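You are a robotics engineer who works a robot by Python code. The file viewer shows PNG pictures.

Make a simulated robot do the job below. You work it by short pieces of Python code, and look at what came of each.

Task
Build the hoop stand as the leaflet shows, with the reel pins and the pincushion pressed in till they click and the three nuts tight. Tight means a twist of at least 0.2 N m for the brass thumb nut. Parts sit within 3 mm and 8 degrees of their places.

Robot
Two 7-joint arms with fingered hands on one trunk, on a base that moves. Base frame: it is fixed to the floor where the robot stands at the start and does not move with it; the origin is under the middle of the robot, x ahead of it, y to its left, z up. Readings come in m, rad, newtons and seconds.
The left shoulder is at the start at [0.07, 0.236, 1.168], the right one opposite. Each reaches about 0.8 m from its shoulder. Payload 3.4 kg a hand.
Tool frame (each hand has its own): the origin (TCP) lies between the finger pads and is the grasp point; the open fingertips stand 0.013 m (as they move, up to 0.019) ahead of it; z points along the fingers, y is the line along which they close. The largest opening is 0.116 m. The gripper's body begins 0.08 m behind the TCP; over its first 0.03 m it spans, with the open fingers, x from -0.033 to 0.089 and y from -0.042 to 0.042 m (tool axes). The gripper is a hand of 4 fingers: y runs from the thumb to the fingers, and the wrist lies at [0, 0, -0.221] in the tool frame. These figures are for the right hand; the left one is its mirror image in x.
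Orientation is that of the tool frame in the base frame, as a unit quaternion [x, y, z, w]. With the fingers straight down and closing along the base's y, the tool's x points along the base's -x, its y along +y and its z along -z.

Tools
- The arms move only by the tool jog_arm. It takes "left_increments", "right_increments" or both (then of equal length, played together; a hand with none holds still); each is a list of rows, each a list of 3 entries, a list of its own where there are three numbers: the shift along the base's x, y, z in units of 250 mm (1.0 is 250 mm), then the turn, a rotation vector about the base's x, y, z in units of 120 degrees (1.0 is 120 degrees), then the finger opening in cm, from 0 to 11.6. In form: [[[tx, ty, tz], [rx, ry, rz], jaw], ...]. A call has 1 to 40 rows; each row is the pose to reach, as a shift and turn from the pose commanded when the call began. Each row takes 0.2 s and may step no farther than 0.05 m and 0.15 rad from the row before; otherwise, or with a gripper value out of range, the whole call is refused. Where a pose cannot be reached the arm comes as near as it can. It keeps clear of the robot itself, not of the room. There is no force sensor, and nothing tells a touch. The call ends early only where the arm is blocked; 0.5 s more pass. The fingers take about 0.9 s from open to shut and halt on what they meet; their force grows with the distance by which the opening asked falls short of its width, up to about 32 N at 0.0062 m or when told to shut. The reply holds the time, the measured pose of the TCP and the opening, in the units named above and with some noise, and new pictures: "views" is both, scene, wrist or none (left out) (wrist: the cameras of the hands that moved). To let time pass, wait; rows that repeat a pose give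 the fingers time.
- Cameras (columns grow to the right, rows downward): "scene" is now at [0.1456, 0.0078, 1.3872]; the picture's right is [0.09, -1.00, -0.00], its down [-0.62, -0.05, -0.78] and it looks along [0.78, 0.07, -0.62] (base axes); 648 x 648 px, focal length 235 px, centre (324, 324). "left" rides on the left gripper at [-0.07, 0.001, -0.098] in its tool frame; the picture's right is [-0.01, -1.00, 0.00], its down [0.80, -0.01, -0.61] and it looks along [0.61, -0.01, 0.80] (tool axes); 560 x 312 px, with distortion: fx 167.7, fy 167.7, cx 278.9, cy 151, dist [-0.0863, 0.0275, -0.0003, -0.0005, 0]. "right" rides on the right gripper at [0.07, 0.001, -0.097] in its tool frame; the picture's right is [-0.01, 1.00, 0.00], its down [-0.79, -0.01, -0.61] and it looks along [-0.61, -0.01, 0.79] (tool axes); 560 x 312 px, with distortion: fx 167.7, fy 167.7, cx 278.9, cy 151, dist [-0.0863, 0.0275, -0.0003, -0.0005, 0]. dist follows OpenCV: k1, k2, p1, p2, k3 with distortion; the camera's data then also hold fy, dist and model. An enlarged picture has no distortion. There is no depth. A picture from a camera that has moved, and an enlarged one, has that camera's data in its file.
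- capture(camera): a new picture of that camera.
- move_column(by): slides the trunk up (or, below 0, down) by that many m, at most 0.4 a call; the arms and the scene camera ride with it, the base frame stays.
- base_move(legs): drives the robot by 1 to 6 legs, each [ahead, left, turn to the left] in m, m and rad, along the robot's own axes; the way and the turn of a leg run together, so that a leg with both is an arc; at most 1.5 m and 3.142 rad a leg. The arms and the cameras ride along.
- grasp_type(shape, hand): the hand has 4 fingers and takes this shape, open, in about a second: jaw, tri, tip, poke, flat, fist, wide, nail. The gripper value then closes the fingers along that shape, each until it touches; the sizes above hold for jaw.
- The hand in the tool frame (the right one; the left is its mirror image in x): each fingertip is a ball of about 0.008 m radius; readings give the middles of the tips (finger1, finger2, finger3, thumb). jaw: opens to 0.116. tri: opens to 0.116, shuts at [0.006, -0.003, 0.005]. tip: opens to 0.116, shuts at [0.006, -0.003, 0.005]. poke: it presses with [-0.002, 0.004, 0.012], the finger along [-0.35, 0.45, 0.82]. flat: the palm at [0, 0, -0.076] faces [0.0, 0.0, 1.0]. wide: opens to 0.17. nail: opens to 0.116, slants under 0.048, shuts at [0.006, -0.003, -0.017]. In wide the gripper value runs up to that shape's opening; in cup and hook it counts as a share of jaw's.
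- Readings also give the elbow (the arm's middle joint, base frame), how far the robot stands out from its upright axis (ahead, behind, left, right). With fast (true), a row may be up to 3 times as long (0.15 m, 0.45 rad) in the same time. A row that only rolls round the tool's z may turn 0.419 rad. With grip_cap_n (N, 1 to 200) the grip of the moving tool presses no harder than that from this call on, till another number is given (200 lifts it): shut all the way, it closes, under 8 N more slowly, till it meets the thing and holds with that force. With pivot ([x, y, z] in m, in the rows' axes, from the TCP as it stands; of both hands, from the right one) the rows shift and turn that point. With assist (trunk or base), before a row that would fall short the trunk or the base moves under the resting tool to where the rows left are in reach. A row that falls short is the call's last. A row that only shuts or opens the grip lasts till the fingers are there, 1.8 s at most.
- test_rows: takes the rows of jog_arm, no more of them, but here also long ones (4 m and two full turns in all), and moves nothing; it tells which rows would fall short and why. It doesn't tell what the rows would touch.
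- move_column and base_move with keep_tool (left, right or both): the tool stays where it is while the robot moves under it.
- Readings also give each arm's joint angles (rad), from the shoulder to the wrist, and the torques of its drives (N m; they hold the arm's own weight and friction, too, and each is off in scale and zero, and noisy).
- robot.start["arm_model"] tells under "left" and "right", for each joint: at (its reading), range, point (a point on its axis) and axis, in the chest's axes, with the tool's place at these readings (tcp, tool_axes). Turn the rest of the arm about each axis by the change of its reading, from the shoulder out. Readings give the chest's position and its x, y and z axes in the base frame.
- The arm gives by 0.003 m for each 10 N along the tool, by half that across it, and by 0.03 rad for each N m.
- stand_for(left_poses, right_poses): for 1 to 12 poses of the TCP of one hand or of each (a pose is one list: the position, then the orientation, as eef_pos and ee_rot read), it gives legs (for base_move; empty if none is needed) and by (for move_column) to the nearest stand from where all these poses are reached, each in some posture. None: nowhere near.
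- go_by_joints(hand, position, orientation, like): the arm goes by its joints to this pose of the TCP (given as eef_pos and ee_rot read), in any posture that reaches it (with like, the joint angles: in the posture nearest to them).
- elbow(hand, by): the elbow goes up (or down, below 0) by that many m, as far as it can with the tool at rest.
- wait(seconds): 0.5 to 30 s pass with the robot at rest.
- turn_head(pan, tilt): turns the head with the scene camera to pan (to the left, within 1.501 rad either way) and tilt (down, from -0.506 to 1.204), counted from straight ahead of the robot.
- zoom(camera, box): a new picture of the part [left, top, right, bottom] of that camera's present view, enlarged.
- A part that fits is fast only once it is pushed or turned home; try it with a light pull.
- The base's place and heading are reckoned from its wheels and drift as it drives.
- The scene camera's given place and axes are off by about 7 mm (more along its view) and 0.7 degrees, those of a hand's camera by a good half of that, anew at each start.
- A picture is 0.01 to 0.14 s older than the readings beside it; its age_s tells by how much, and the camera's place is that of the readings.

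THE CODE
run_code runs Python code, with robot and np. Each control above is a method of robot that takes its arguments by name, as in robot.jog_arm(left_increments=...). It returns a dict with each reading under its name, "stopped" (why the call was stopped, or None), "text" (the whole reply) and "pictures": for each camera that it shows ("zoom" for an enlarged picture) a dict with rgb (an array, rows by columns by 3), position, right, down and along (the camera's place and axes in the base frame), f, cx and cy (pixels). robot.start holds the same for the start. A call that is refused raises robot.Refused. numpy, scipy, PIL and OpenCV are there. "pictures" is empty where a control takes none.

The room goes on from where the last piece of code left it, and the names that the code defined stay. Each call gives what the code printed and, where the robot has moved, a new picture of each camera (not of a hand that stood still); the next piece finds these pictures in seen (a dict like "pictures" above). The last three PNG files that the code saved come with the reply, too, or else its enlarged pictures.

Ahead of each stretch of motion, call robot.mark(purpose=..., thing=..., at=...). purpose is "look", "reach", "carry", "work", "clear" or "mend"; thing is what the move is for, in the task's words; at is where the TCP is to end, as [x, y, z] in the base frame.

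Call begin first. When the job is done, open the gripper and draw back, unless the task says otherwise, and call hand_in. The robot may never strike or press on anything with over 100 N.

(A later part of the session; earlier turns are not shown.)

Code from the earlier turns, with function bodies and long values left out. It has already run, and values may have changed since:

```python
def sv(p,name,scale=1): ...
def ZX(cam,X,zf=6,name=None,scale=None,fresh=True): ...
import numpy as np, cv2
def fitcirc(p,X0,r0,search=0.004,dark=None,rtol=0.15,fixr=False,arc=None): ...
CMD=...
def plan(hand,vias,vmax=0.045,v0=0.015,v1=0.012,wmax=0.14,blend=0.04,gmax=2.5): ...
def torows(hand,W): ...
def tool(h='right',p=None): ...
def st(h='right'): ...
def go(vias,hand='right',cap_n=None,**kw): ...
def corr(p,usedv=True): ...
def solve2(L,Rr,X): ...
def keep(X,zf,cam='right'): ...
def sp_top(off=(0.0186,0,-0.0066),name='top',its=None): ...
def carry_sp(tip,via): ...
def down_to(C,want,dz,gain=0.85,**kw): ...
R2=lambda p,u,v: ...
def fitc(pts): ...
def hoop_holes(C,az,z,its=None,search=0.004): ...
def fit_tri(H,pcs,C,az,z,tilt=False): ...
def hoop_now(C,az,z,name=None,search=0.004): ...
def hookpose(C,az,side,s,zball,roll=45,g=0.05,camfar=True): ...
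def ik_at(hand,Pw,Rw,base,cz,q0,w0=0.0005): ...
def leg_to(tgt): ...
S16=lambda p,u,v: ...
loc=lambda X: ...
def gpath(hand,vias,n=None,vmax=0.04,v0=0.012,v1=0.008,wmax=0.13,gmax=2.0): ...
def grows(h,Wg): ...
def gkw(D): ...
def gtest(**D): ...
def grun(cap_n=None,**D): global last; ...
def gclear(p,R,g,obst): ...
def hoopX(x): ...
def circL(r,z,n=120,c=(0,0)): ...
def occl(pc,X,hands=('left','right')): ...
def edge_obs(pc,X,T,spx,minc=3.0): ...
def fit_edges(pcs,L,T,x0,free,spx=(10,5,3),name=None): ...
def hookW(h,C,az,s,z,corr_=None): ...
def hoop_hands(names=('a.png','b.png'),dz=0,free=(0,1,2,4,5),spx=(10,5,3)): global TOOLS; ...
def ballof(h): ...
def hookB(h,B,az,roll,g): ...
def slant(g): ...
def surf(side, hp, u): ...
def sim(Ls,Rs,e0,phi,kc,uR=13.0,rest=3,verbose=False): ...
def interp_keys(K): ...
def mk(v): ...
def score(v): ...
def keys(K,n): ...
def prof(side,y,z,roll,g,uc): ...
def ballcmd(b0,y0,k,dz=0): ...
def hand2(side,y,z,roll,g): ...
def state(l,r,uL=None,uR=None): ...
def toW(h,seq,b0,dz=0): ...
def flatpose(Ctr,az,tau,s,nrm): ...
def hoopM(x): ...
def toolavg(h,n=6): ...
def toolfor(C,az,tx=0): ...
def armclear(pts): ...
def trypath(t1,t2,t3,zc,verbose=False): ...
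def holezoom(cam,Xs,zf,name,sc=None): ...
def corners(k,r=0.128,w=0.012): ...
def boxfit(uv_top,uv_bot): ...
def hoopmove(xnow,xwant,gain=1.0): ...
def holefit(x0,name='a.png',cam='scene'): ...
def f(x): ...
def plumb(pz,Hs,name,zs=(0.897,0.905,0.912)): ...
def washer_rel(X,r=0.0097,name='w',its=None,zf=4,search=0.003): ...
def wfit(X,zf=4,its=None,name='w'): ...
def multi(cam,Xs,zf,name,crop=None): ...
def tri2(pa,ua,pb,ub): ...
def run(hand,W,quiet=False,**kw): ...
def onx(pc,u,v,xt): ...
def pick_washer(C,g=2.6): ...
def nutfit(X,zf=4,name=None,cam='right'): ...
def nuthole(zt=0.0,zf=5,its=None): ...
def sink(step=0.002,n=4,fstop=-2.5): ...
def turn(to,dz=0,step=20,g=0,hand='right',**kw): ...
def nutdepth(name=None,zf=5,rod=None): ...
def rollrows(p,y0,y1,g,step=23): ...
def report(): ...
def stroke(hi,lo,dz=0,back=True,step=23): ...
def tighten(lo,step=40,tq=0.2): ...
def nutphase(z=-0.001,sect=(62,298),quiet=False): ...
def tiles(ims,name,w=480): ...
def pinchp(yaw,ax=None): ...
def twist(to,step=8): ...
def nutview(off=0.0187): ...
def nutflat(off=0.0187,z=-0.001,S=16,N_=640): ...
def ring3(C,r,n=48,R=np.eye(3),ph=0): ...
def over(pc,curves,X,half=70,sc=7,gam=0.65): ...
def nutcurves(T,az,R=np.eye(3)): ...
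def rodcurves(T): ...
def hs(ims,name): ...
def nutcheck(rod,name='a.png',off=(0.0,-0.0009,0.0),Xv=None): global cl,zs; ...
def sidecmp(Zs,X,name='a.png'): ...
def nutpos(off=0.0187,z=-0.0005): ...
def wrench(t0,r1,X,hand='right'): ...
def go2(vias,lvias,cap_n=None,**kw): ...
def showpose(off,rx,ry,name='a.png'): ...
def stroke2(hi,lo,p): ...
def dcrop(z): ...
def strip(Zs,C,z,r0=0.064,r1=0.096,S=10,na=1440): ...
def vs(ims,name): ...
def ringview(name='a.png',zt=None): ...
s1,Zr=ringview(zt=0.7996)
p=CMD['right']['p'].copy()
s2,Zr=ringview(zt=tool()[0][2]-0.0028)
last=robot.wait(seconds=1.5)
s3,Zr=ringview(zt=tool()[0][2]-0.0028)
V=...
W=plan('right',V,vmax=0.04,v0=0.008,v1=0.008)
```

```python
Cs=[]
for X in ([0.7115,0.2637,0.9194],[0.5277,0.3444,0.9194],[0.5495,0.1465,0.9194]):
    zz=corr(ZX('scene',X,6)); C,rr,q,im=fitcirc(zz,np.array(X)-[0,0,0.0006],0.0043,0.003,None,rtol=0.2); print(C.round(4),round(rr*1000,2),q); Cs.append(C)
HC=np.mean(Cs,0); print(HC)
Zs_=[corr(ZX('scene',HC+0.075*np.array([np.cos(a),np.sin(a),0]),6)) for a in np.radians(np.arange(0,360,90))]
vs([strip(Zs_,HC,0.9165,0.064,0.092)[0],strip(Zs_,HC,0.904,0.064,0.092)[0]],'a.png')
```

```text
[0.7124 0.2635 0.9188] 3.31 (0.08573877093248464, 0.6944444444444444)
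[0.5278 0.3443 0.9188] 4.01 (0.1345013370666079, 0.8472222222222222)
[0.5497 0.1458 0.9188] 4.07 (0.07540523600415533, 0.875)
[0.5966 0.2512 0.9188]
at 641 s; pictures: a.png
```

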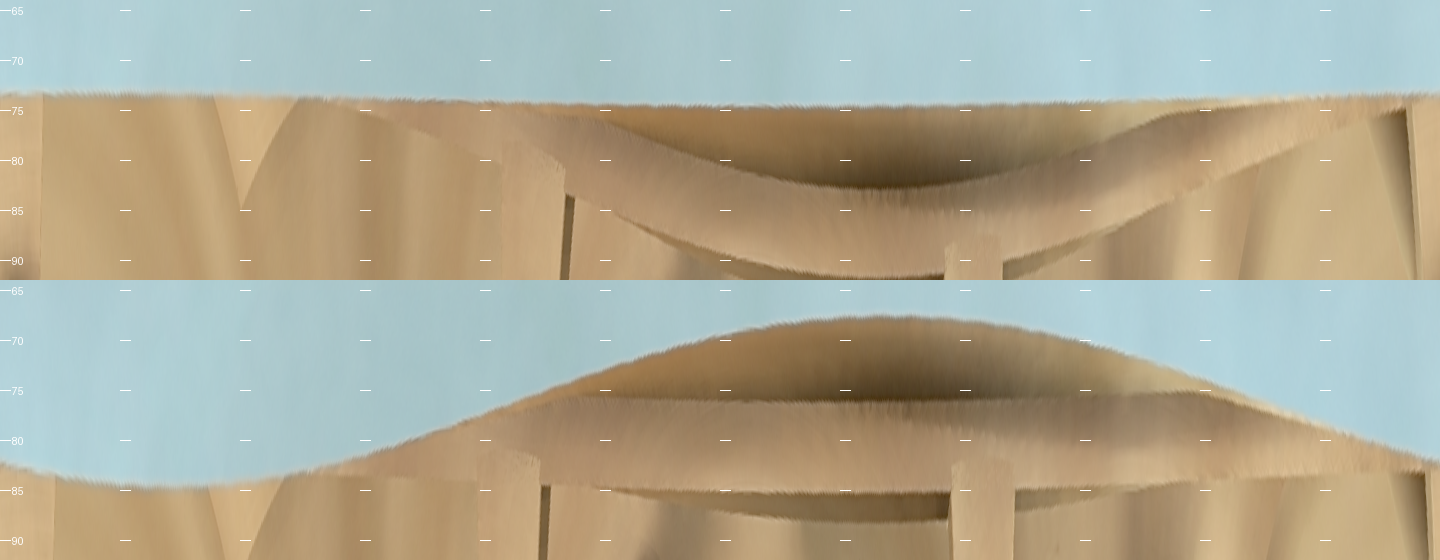

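```python
HC=np.array([0.5961,0.2510,0.9165]); robot.mark(purpose='carry',thing='pink ring',at=[0.5957,0.2498,0.929])
V=[dict(p=[0.772,-0.52,0.852],g=11.7,blend=0.03),dict(p=[0.705,-0.19,0.88],yaw=51,blend=0.12),dict(p=[0.655,0.03,0.953],yaw=59,blend=0.08),dict(p=[0.601,0.228,0.953],yaw=66,blend=0.025),dict(p=[0.5957,0.2495,0.9365])]
go(V,vmax=0.04,v0=0.008,v1=0.007)
tp,tR=tool()
Zr=[corr(ZX('right',HC+0.075*np.array([np.cos(a),np.sin(a),0])+[0,0,0.008],4)) for a in np.radians(np.arange(0,360,45))]
vs([strip(Zr,tp,tp[2]-0.002,0.058,0.092)[0],strip(Zr,tp,0.9165,0.058,0.092)[0]],'a.png'); z=ZX('left',HC,3,'b.png')
```

```text
t=648.1 right cmd=[0.5957 0.2495 0.9365] yaw=66.0 true-cmd mm=[0.6 1.7 1.1] mrad=[4. 6. 6.] w=0.1145 q=[1.454, 0.215, -1.452, 1.578, -1.684, 1.658, 2.288] tq=[11.88, -0.67, 6.52, 0.73, 0.05, 0.02, 0.02] chest=1.1623
  tips [[0.0191, 0.0655, 0.0061], [-0.0186, 0.0644, 0.0066], [-0.0195, -0.0667, 0.0036], [0.0184, -0.0658, 0.0041]]
at 648 s; pictures: scene, right, a.png, b.png
```

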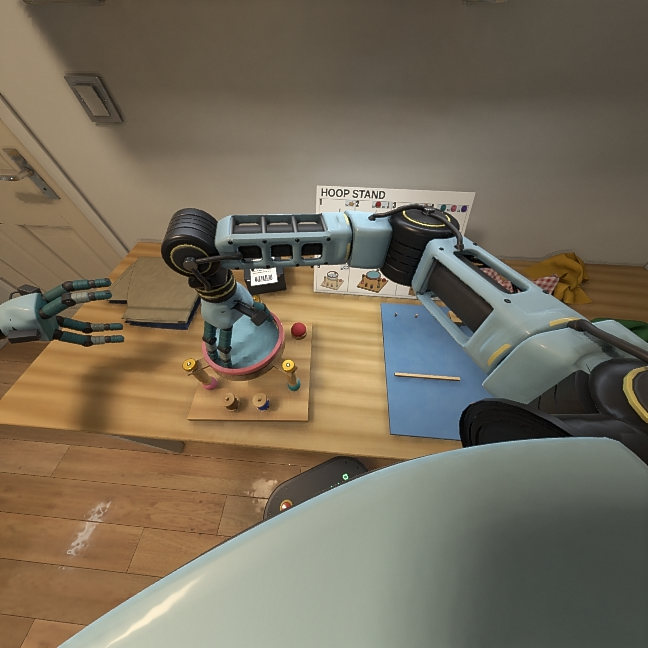

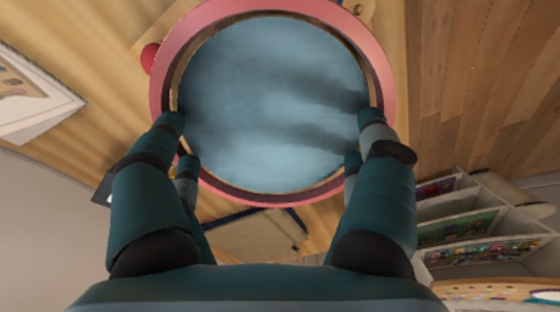

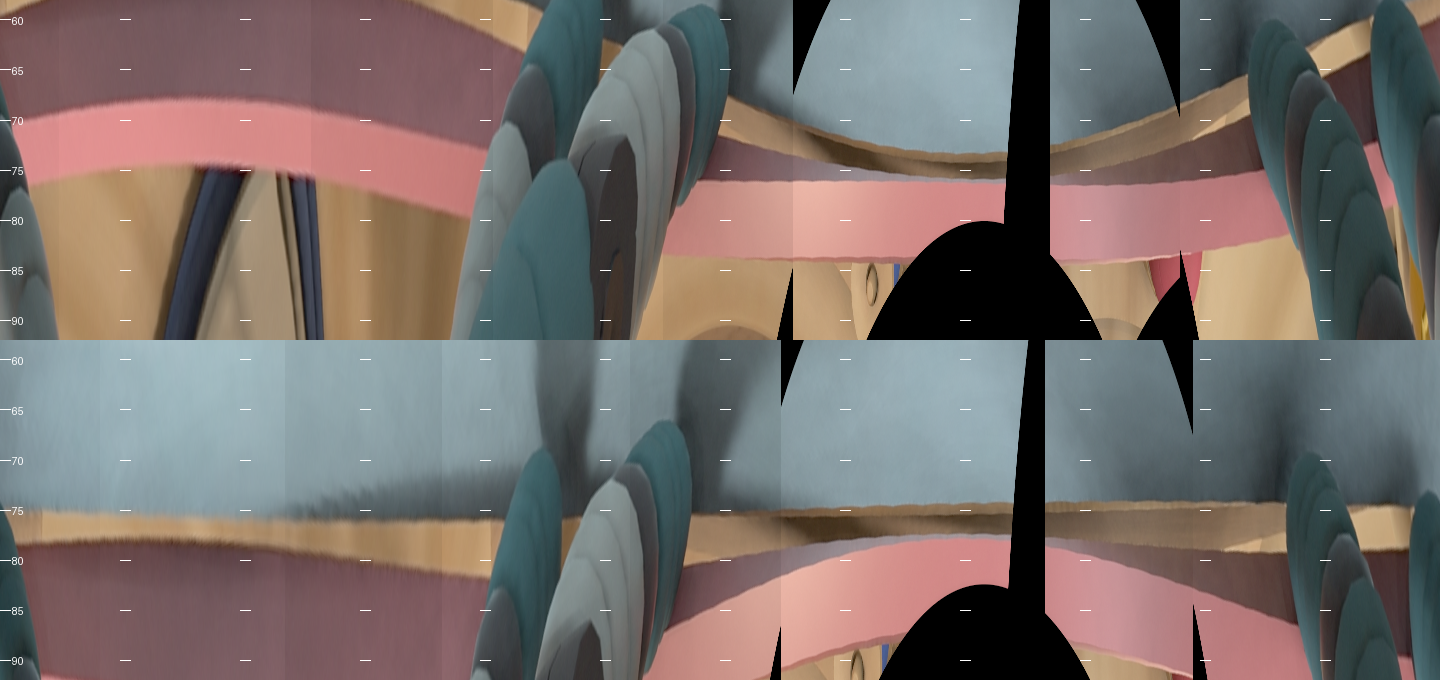

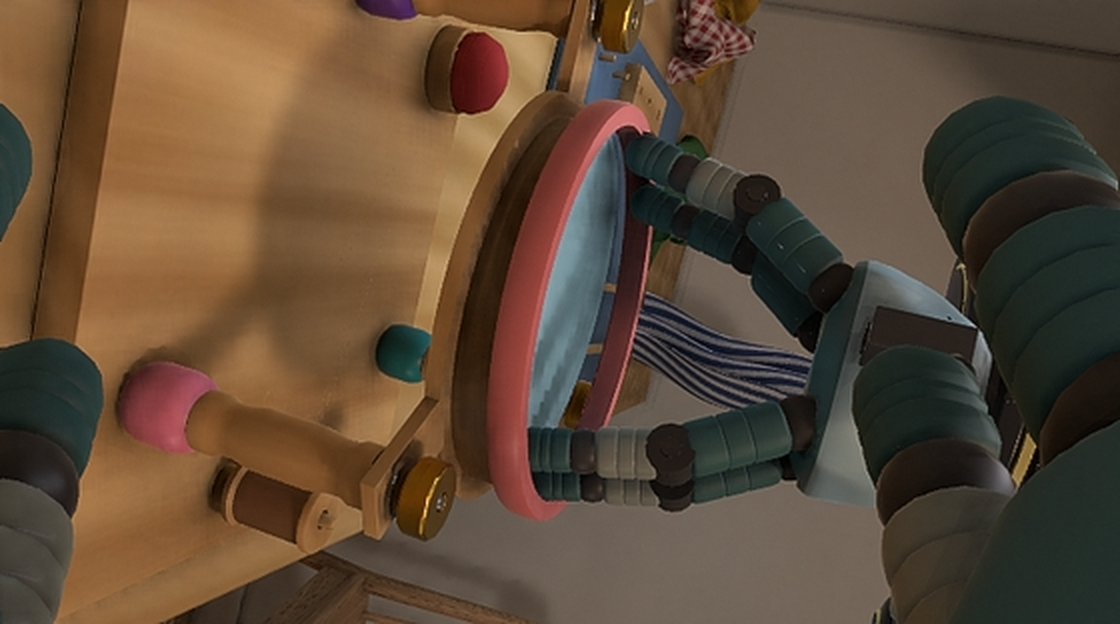

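```python
run('right',[np.r_[0.5950,0.2498,z,66,0,11.7] for z in (0.9358,0.934,0.932,0.9308)],quiet=True); st()
tp,tR=tool()
Zr=[corr(ZX('right',HC+0.075*np.array([np.cos(a),np.sin(a),0])+[0,0,0.004],4)) for a in np.radians(np.arange(0,360,45))]
vs([strip(Zr,tp,0.9175,0.058,0.092)[0]],'a.png'); z=ZX('left',HC,3,'b.png')
```

```text
t=649.6 right cmd=[0.595  0.2498 0.9308] yaw=66.0 true-cmd mm=[1.2 2.3 0.6] mrad=[5. 2. 2.] w=0.1138 q=[1.447, 0.216, -1.459, 1.585, -1.695, 1.649, 2.293] tq=[11.22, -1.77, 5.9, 2.12, 0.89, 0.2, 0.08] chest=1.164
  tips [[0.0193, 0.0681, 0.0044], [-0.019, 0.0658, 0.0026], [-0.0191, -0.0664, 0.0051], [0.0193, -0.0661, 0.0036]]
at 650 s; pictures: scene, right, a.png, b.png
```

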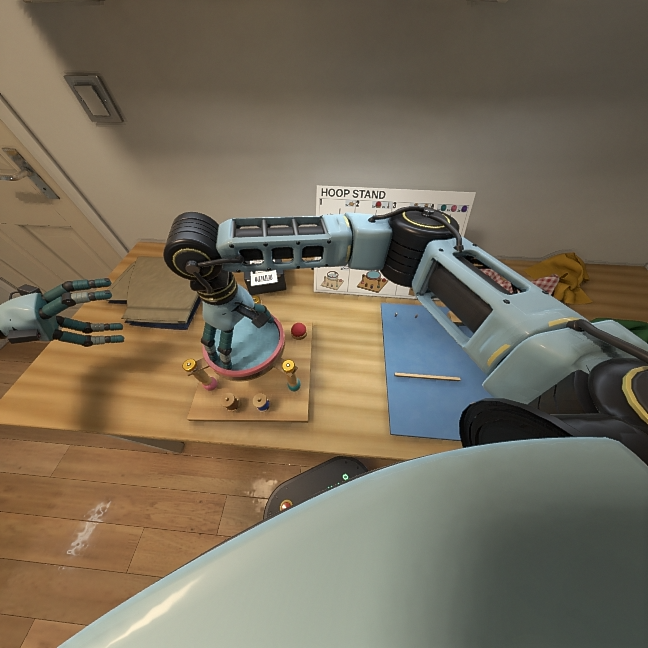

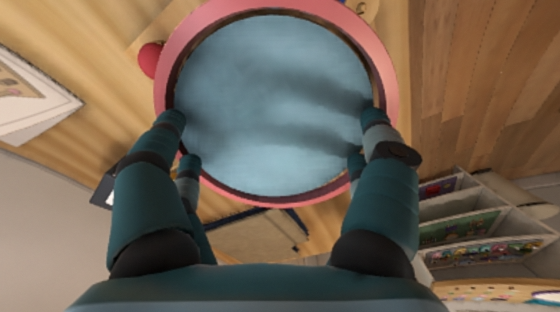

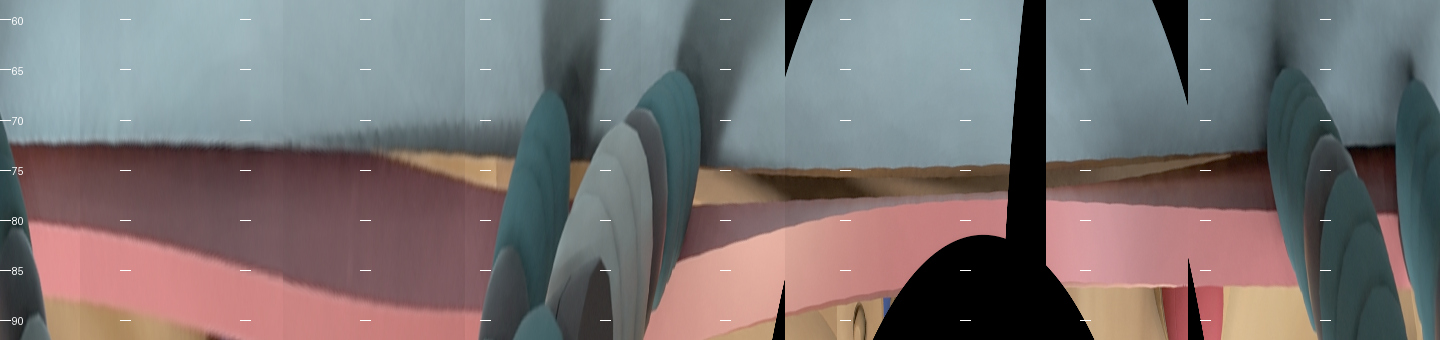

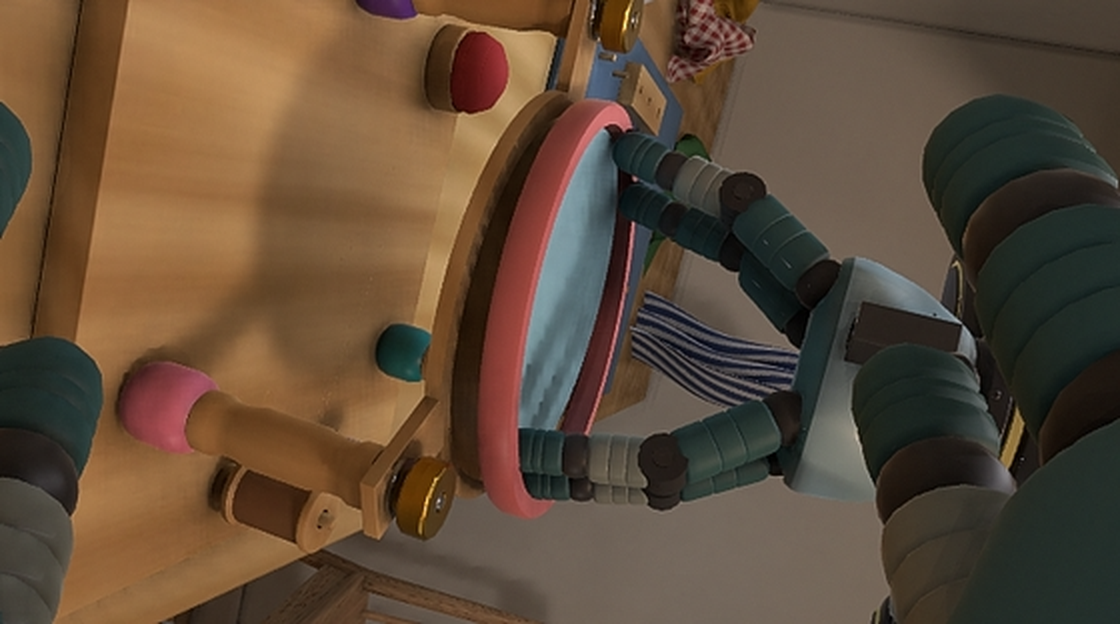

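```python
robot.mark(purpose='clear',thing='pink ring',at=[0.5953,0.2498,0.95])
run('right',[np.r_[0.5953,0.2498,0.932,66,0,10.4],np.r_[0.5953,0.2498,0.938,66,0,10.4],np.r_[0.5953,0.2498,0.948,66,0,10.4]],quiet=True); st()
tp,tR=tool()
Zr=[corr(ZX('right',HC+0.075*np.array([np.cos(a),np.sin(a),0]),4)) for a in np.radians(np.arange(0,360,45))]
vs([strip(Zr,HC,0.9165,0.058,0.092)[0]],'a.png'); z=ZX('left',HC,3,'b.png'); z=ZX('scene',HC,5,'c.png')
```

```text
t=650.8 right cmd=[0.5953 0.2498 0.948 ] yaw=66.0 true-cmd mm=[-0.1  0.7  1.1] mrad=[2. 5. 5.] w=0.1045 q=[1.471, 0.215, -1.436, 1.583, -1.667, 1.679, 2.293] tq=[12.2, -1.18, 6.69, 0.66, 0.1, 0.06, 0.05] chest=1.1636
  tips [[0.0195, 0.0595, 0.0043], [-0.0192, 0.0596, 0.0058], [-0.019, -0.0603, 0.005], [0.0183, -0.0594, 0.0054]]
at 651 s; pictures: scene, right, a.png, b.png, c.png
```

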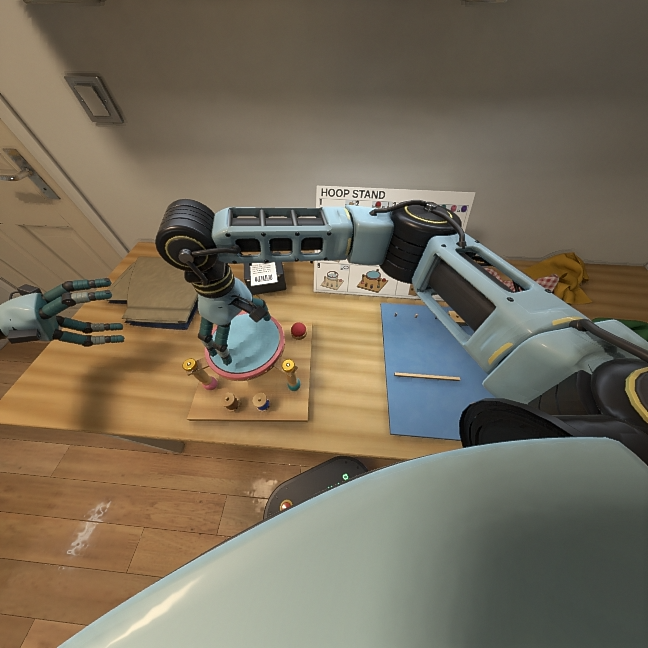

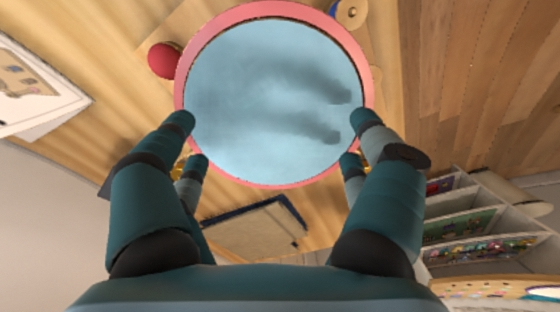

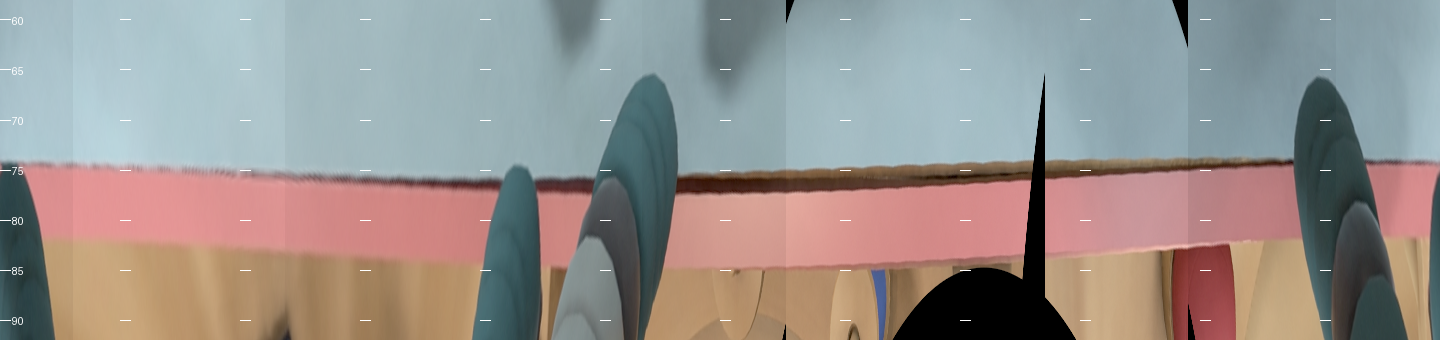

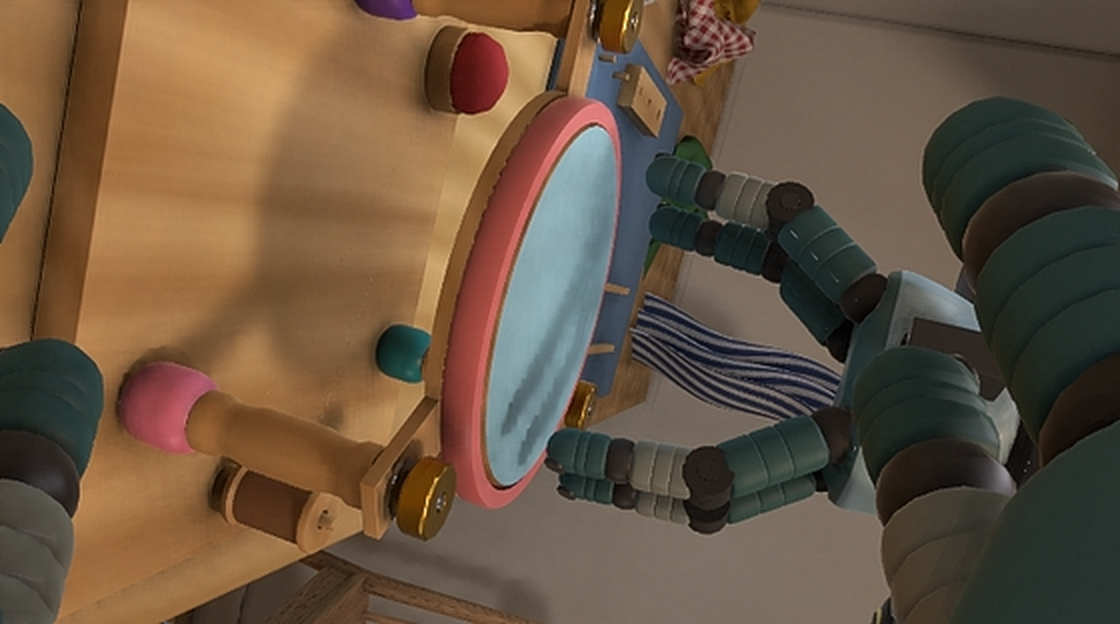

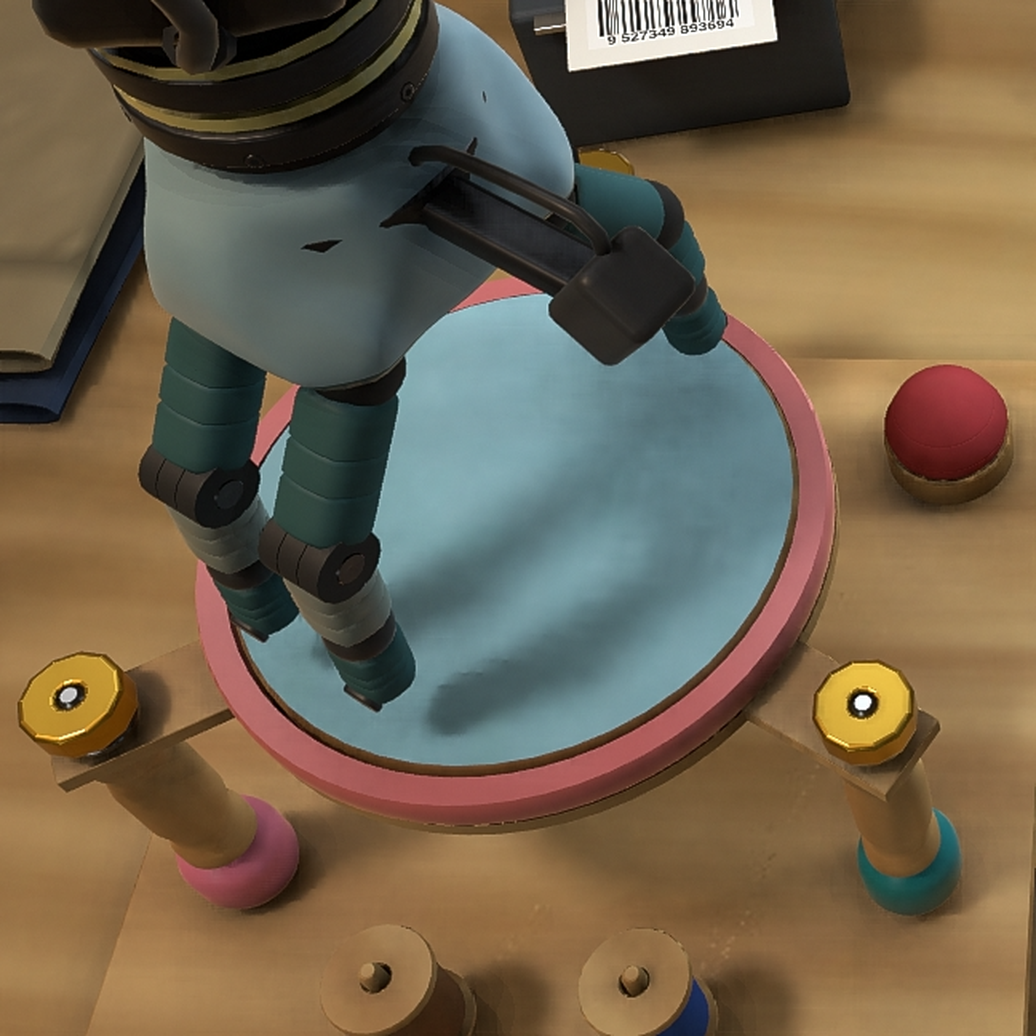

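```python
robot.mark(purpose='clear',thing='hoop stand',at=[0.67,-0.12,0.99])
go([dict(p=[0.605,0.215,0.995],g=11.0,blend=0.04),dict(p=[0.67,-0.12,0.99],yaw=60)])
z=ZX('scene',[0.61,0.25,0.86],4,'a.png'); z=ZX('left',[0.60,0.25,0.86],3,'b.png',3)
z=robot.zoom(camera='scene',box=[305,180,480,305])['pictures']['zoom']; sv(z,'c.png',2.2)
```

```text
t=654.5 right cmd=[ 0.67 -0.12  0.99] yaw=60.0 true-cmd mm=[-0.1  0.4  0.6] mrad=[7. 5. 4.] w=0.1103 q=[1.361, 1.677, -1.175, 2.381, -1.414, 1.677, 1.759] tq=[4.09, 1.05, 5.22, -0.67, -0.05, -0.02, 0.08] chest=1.1635
  tips [[0.0185, 0.0626, 0.0042], [-0.0192, 0.0646, 0.0048], [-0.0189, -0.0634, 0.0053], [0.0175, -0.0626, 0.0053]]
at 655 s; pictures: scene, right, a.png, b.png, c.png
```

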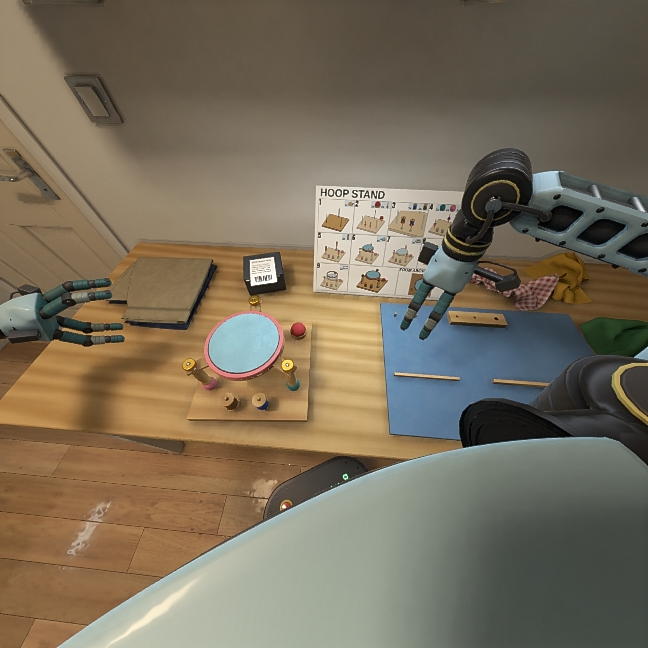

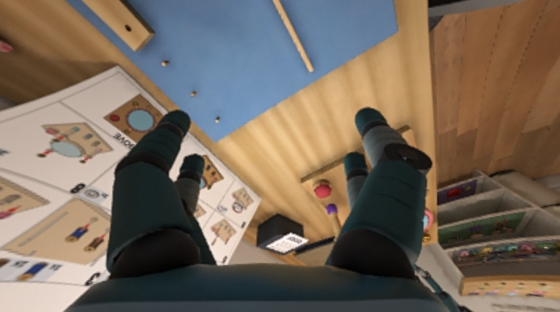

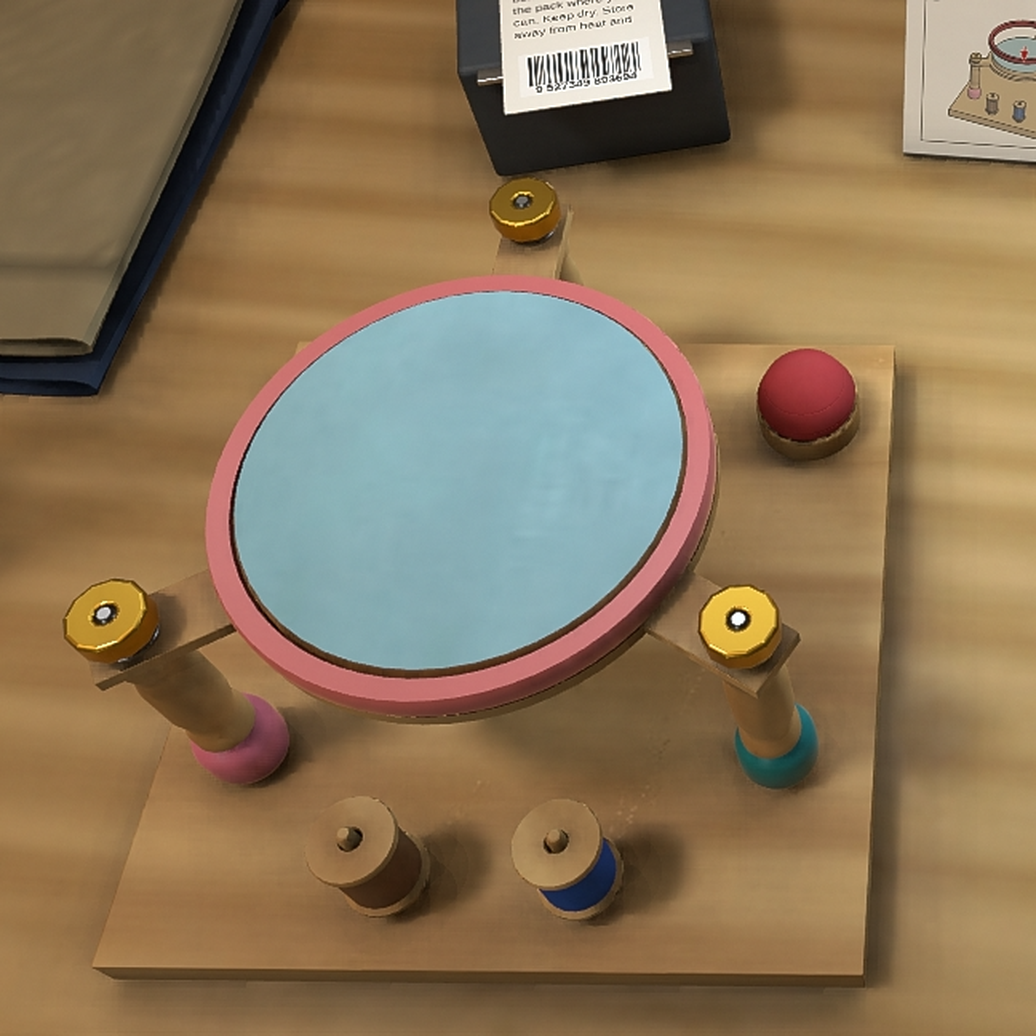

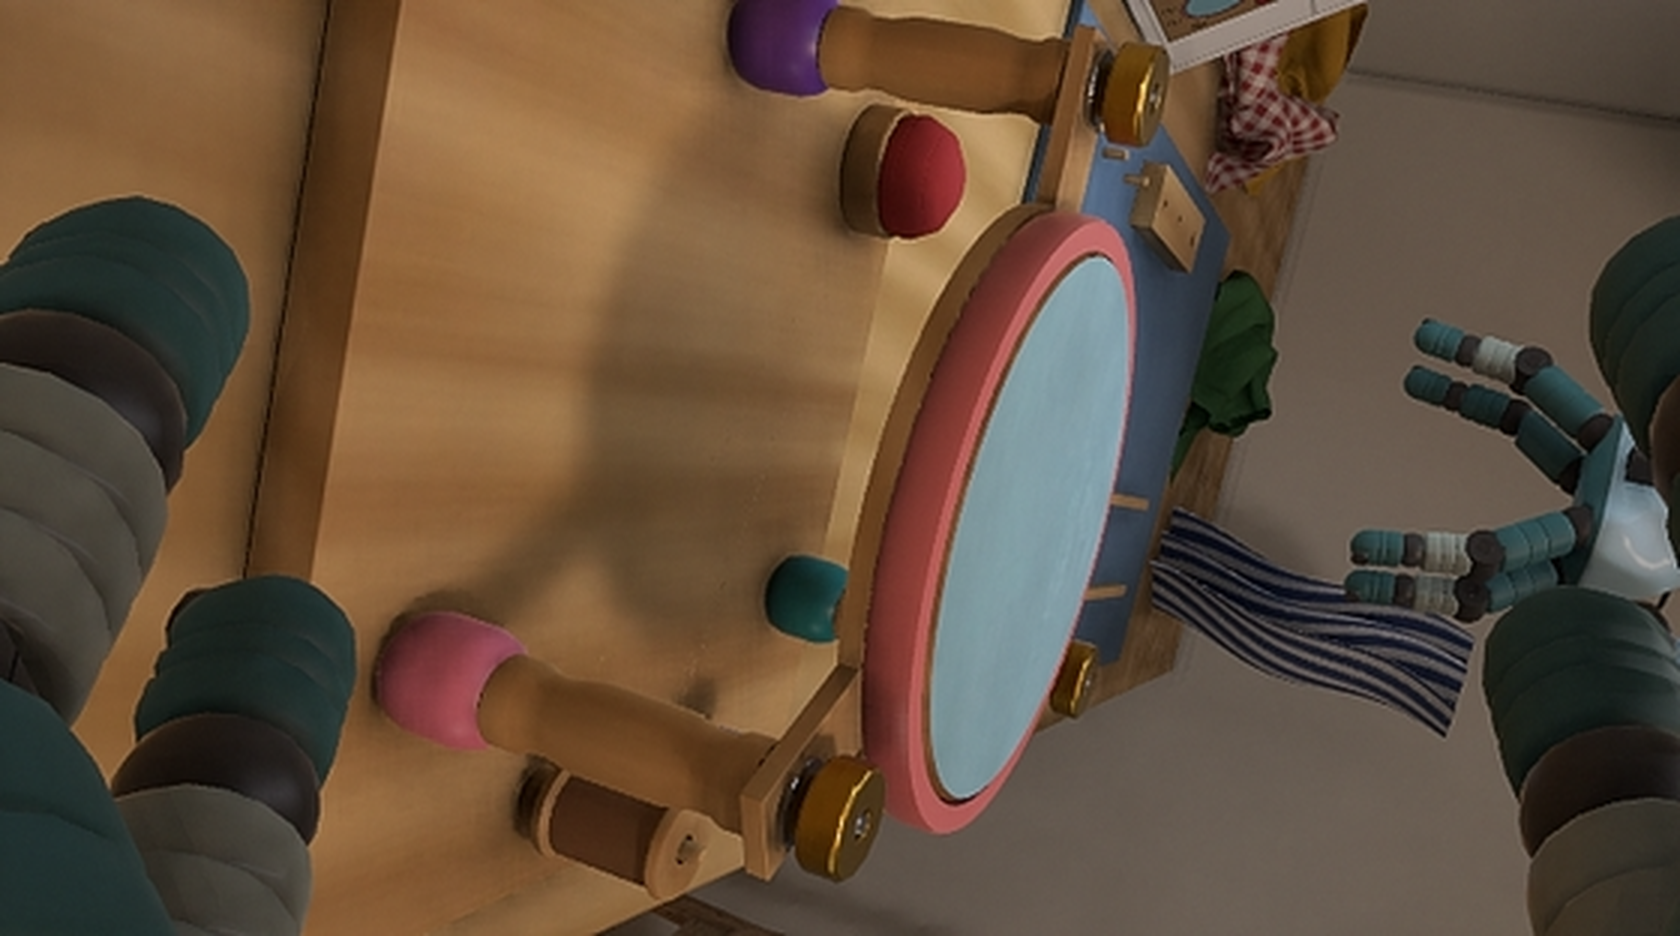

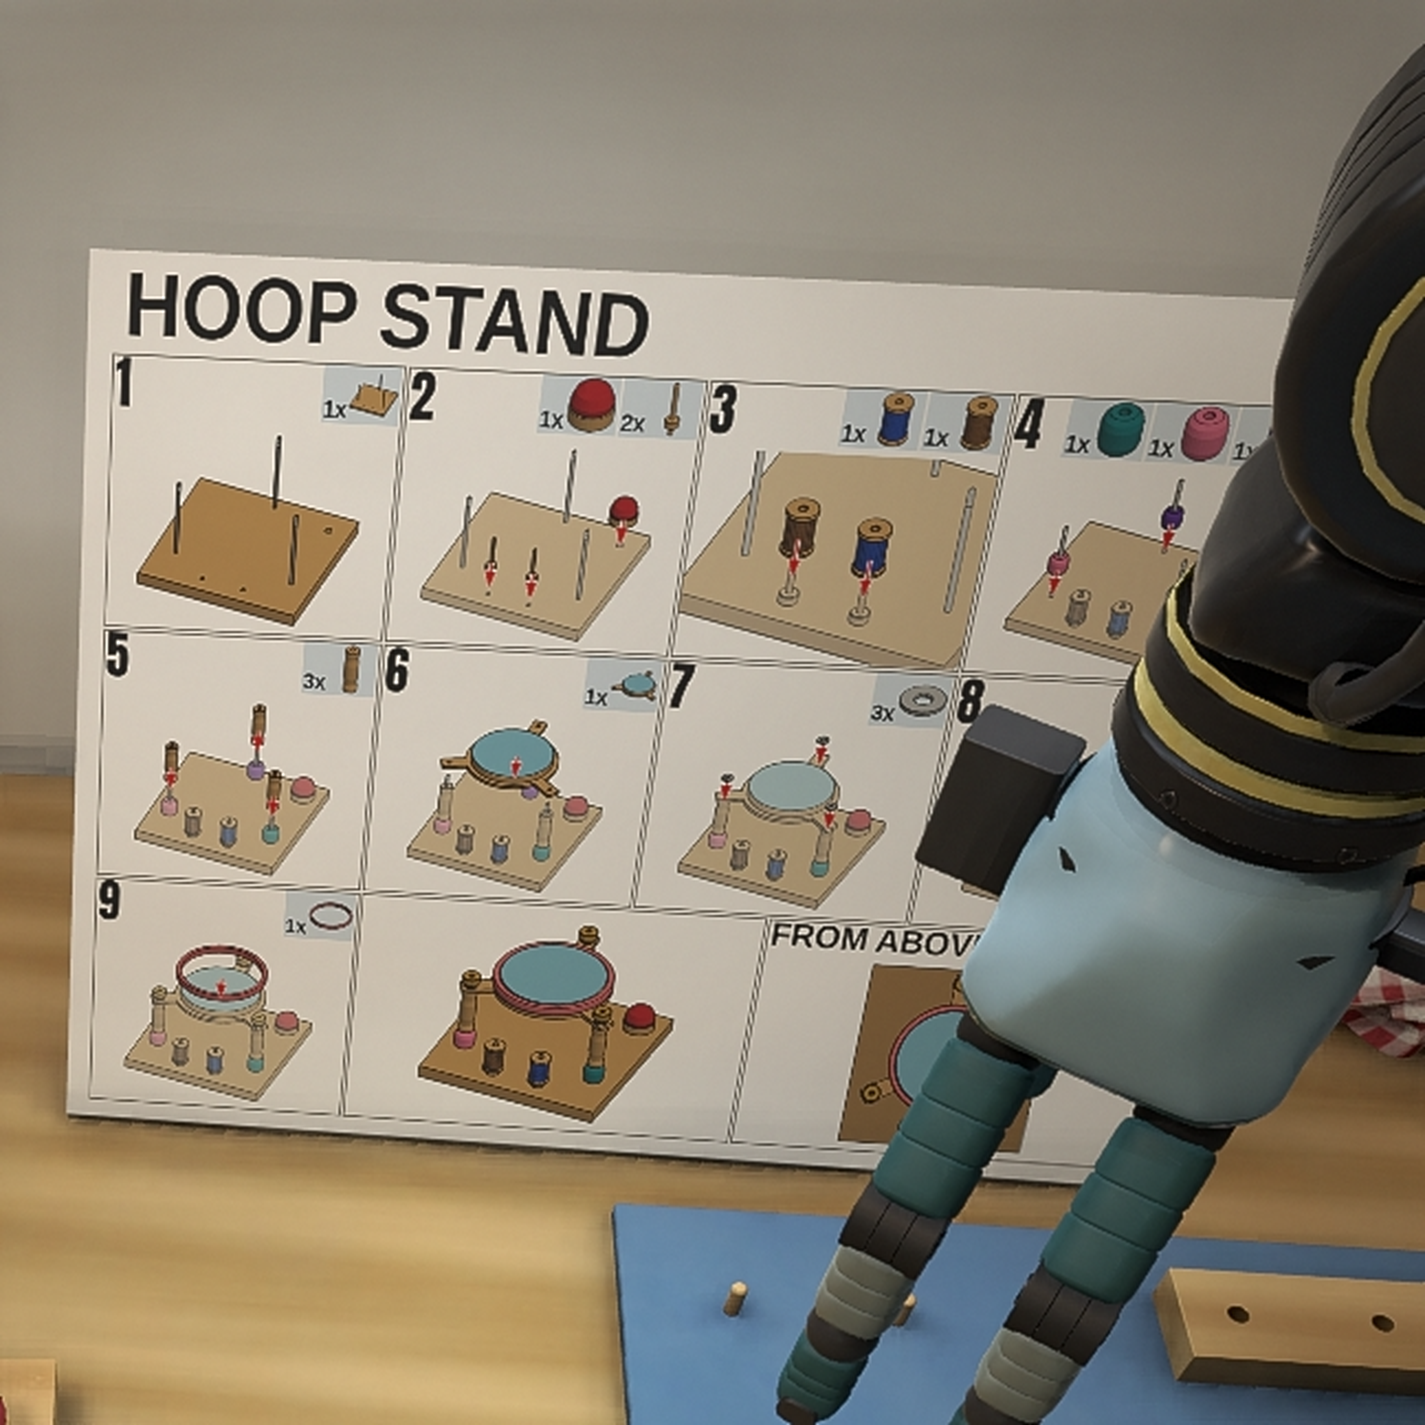

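Request:
hand_in()

```text
Handed in.
```

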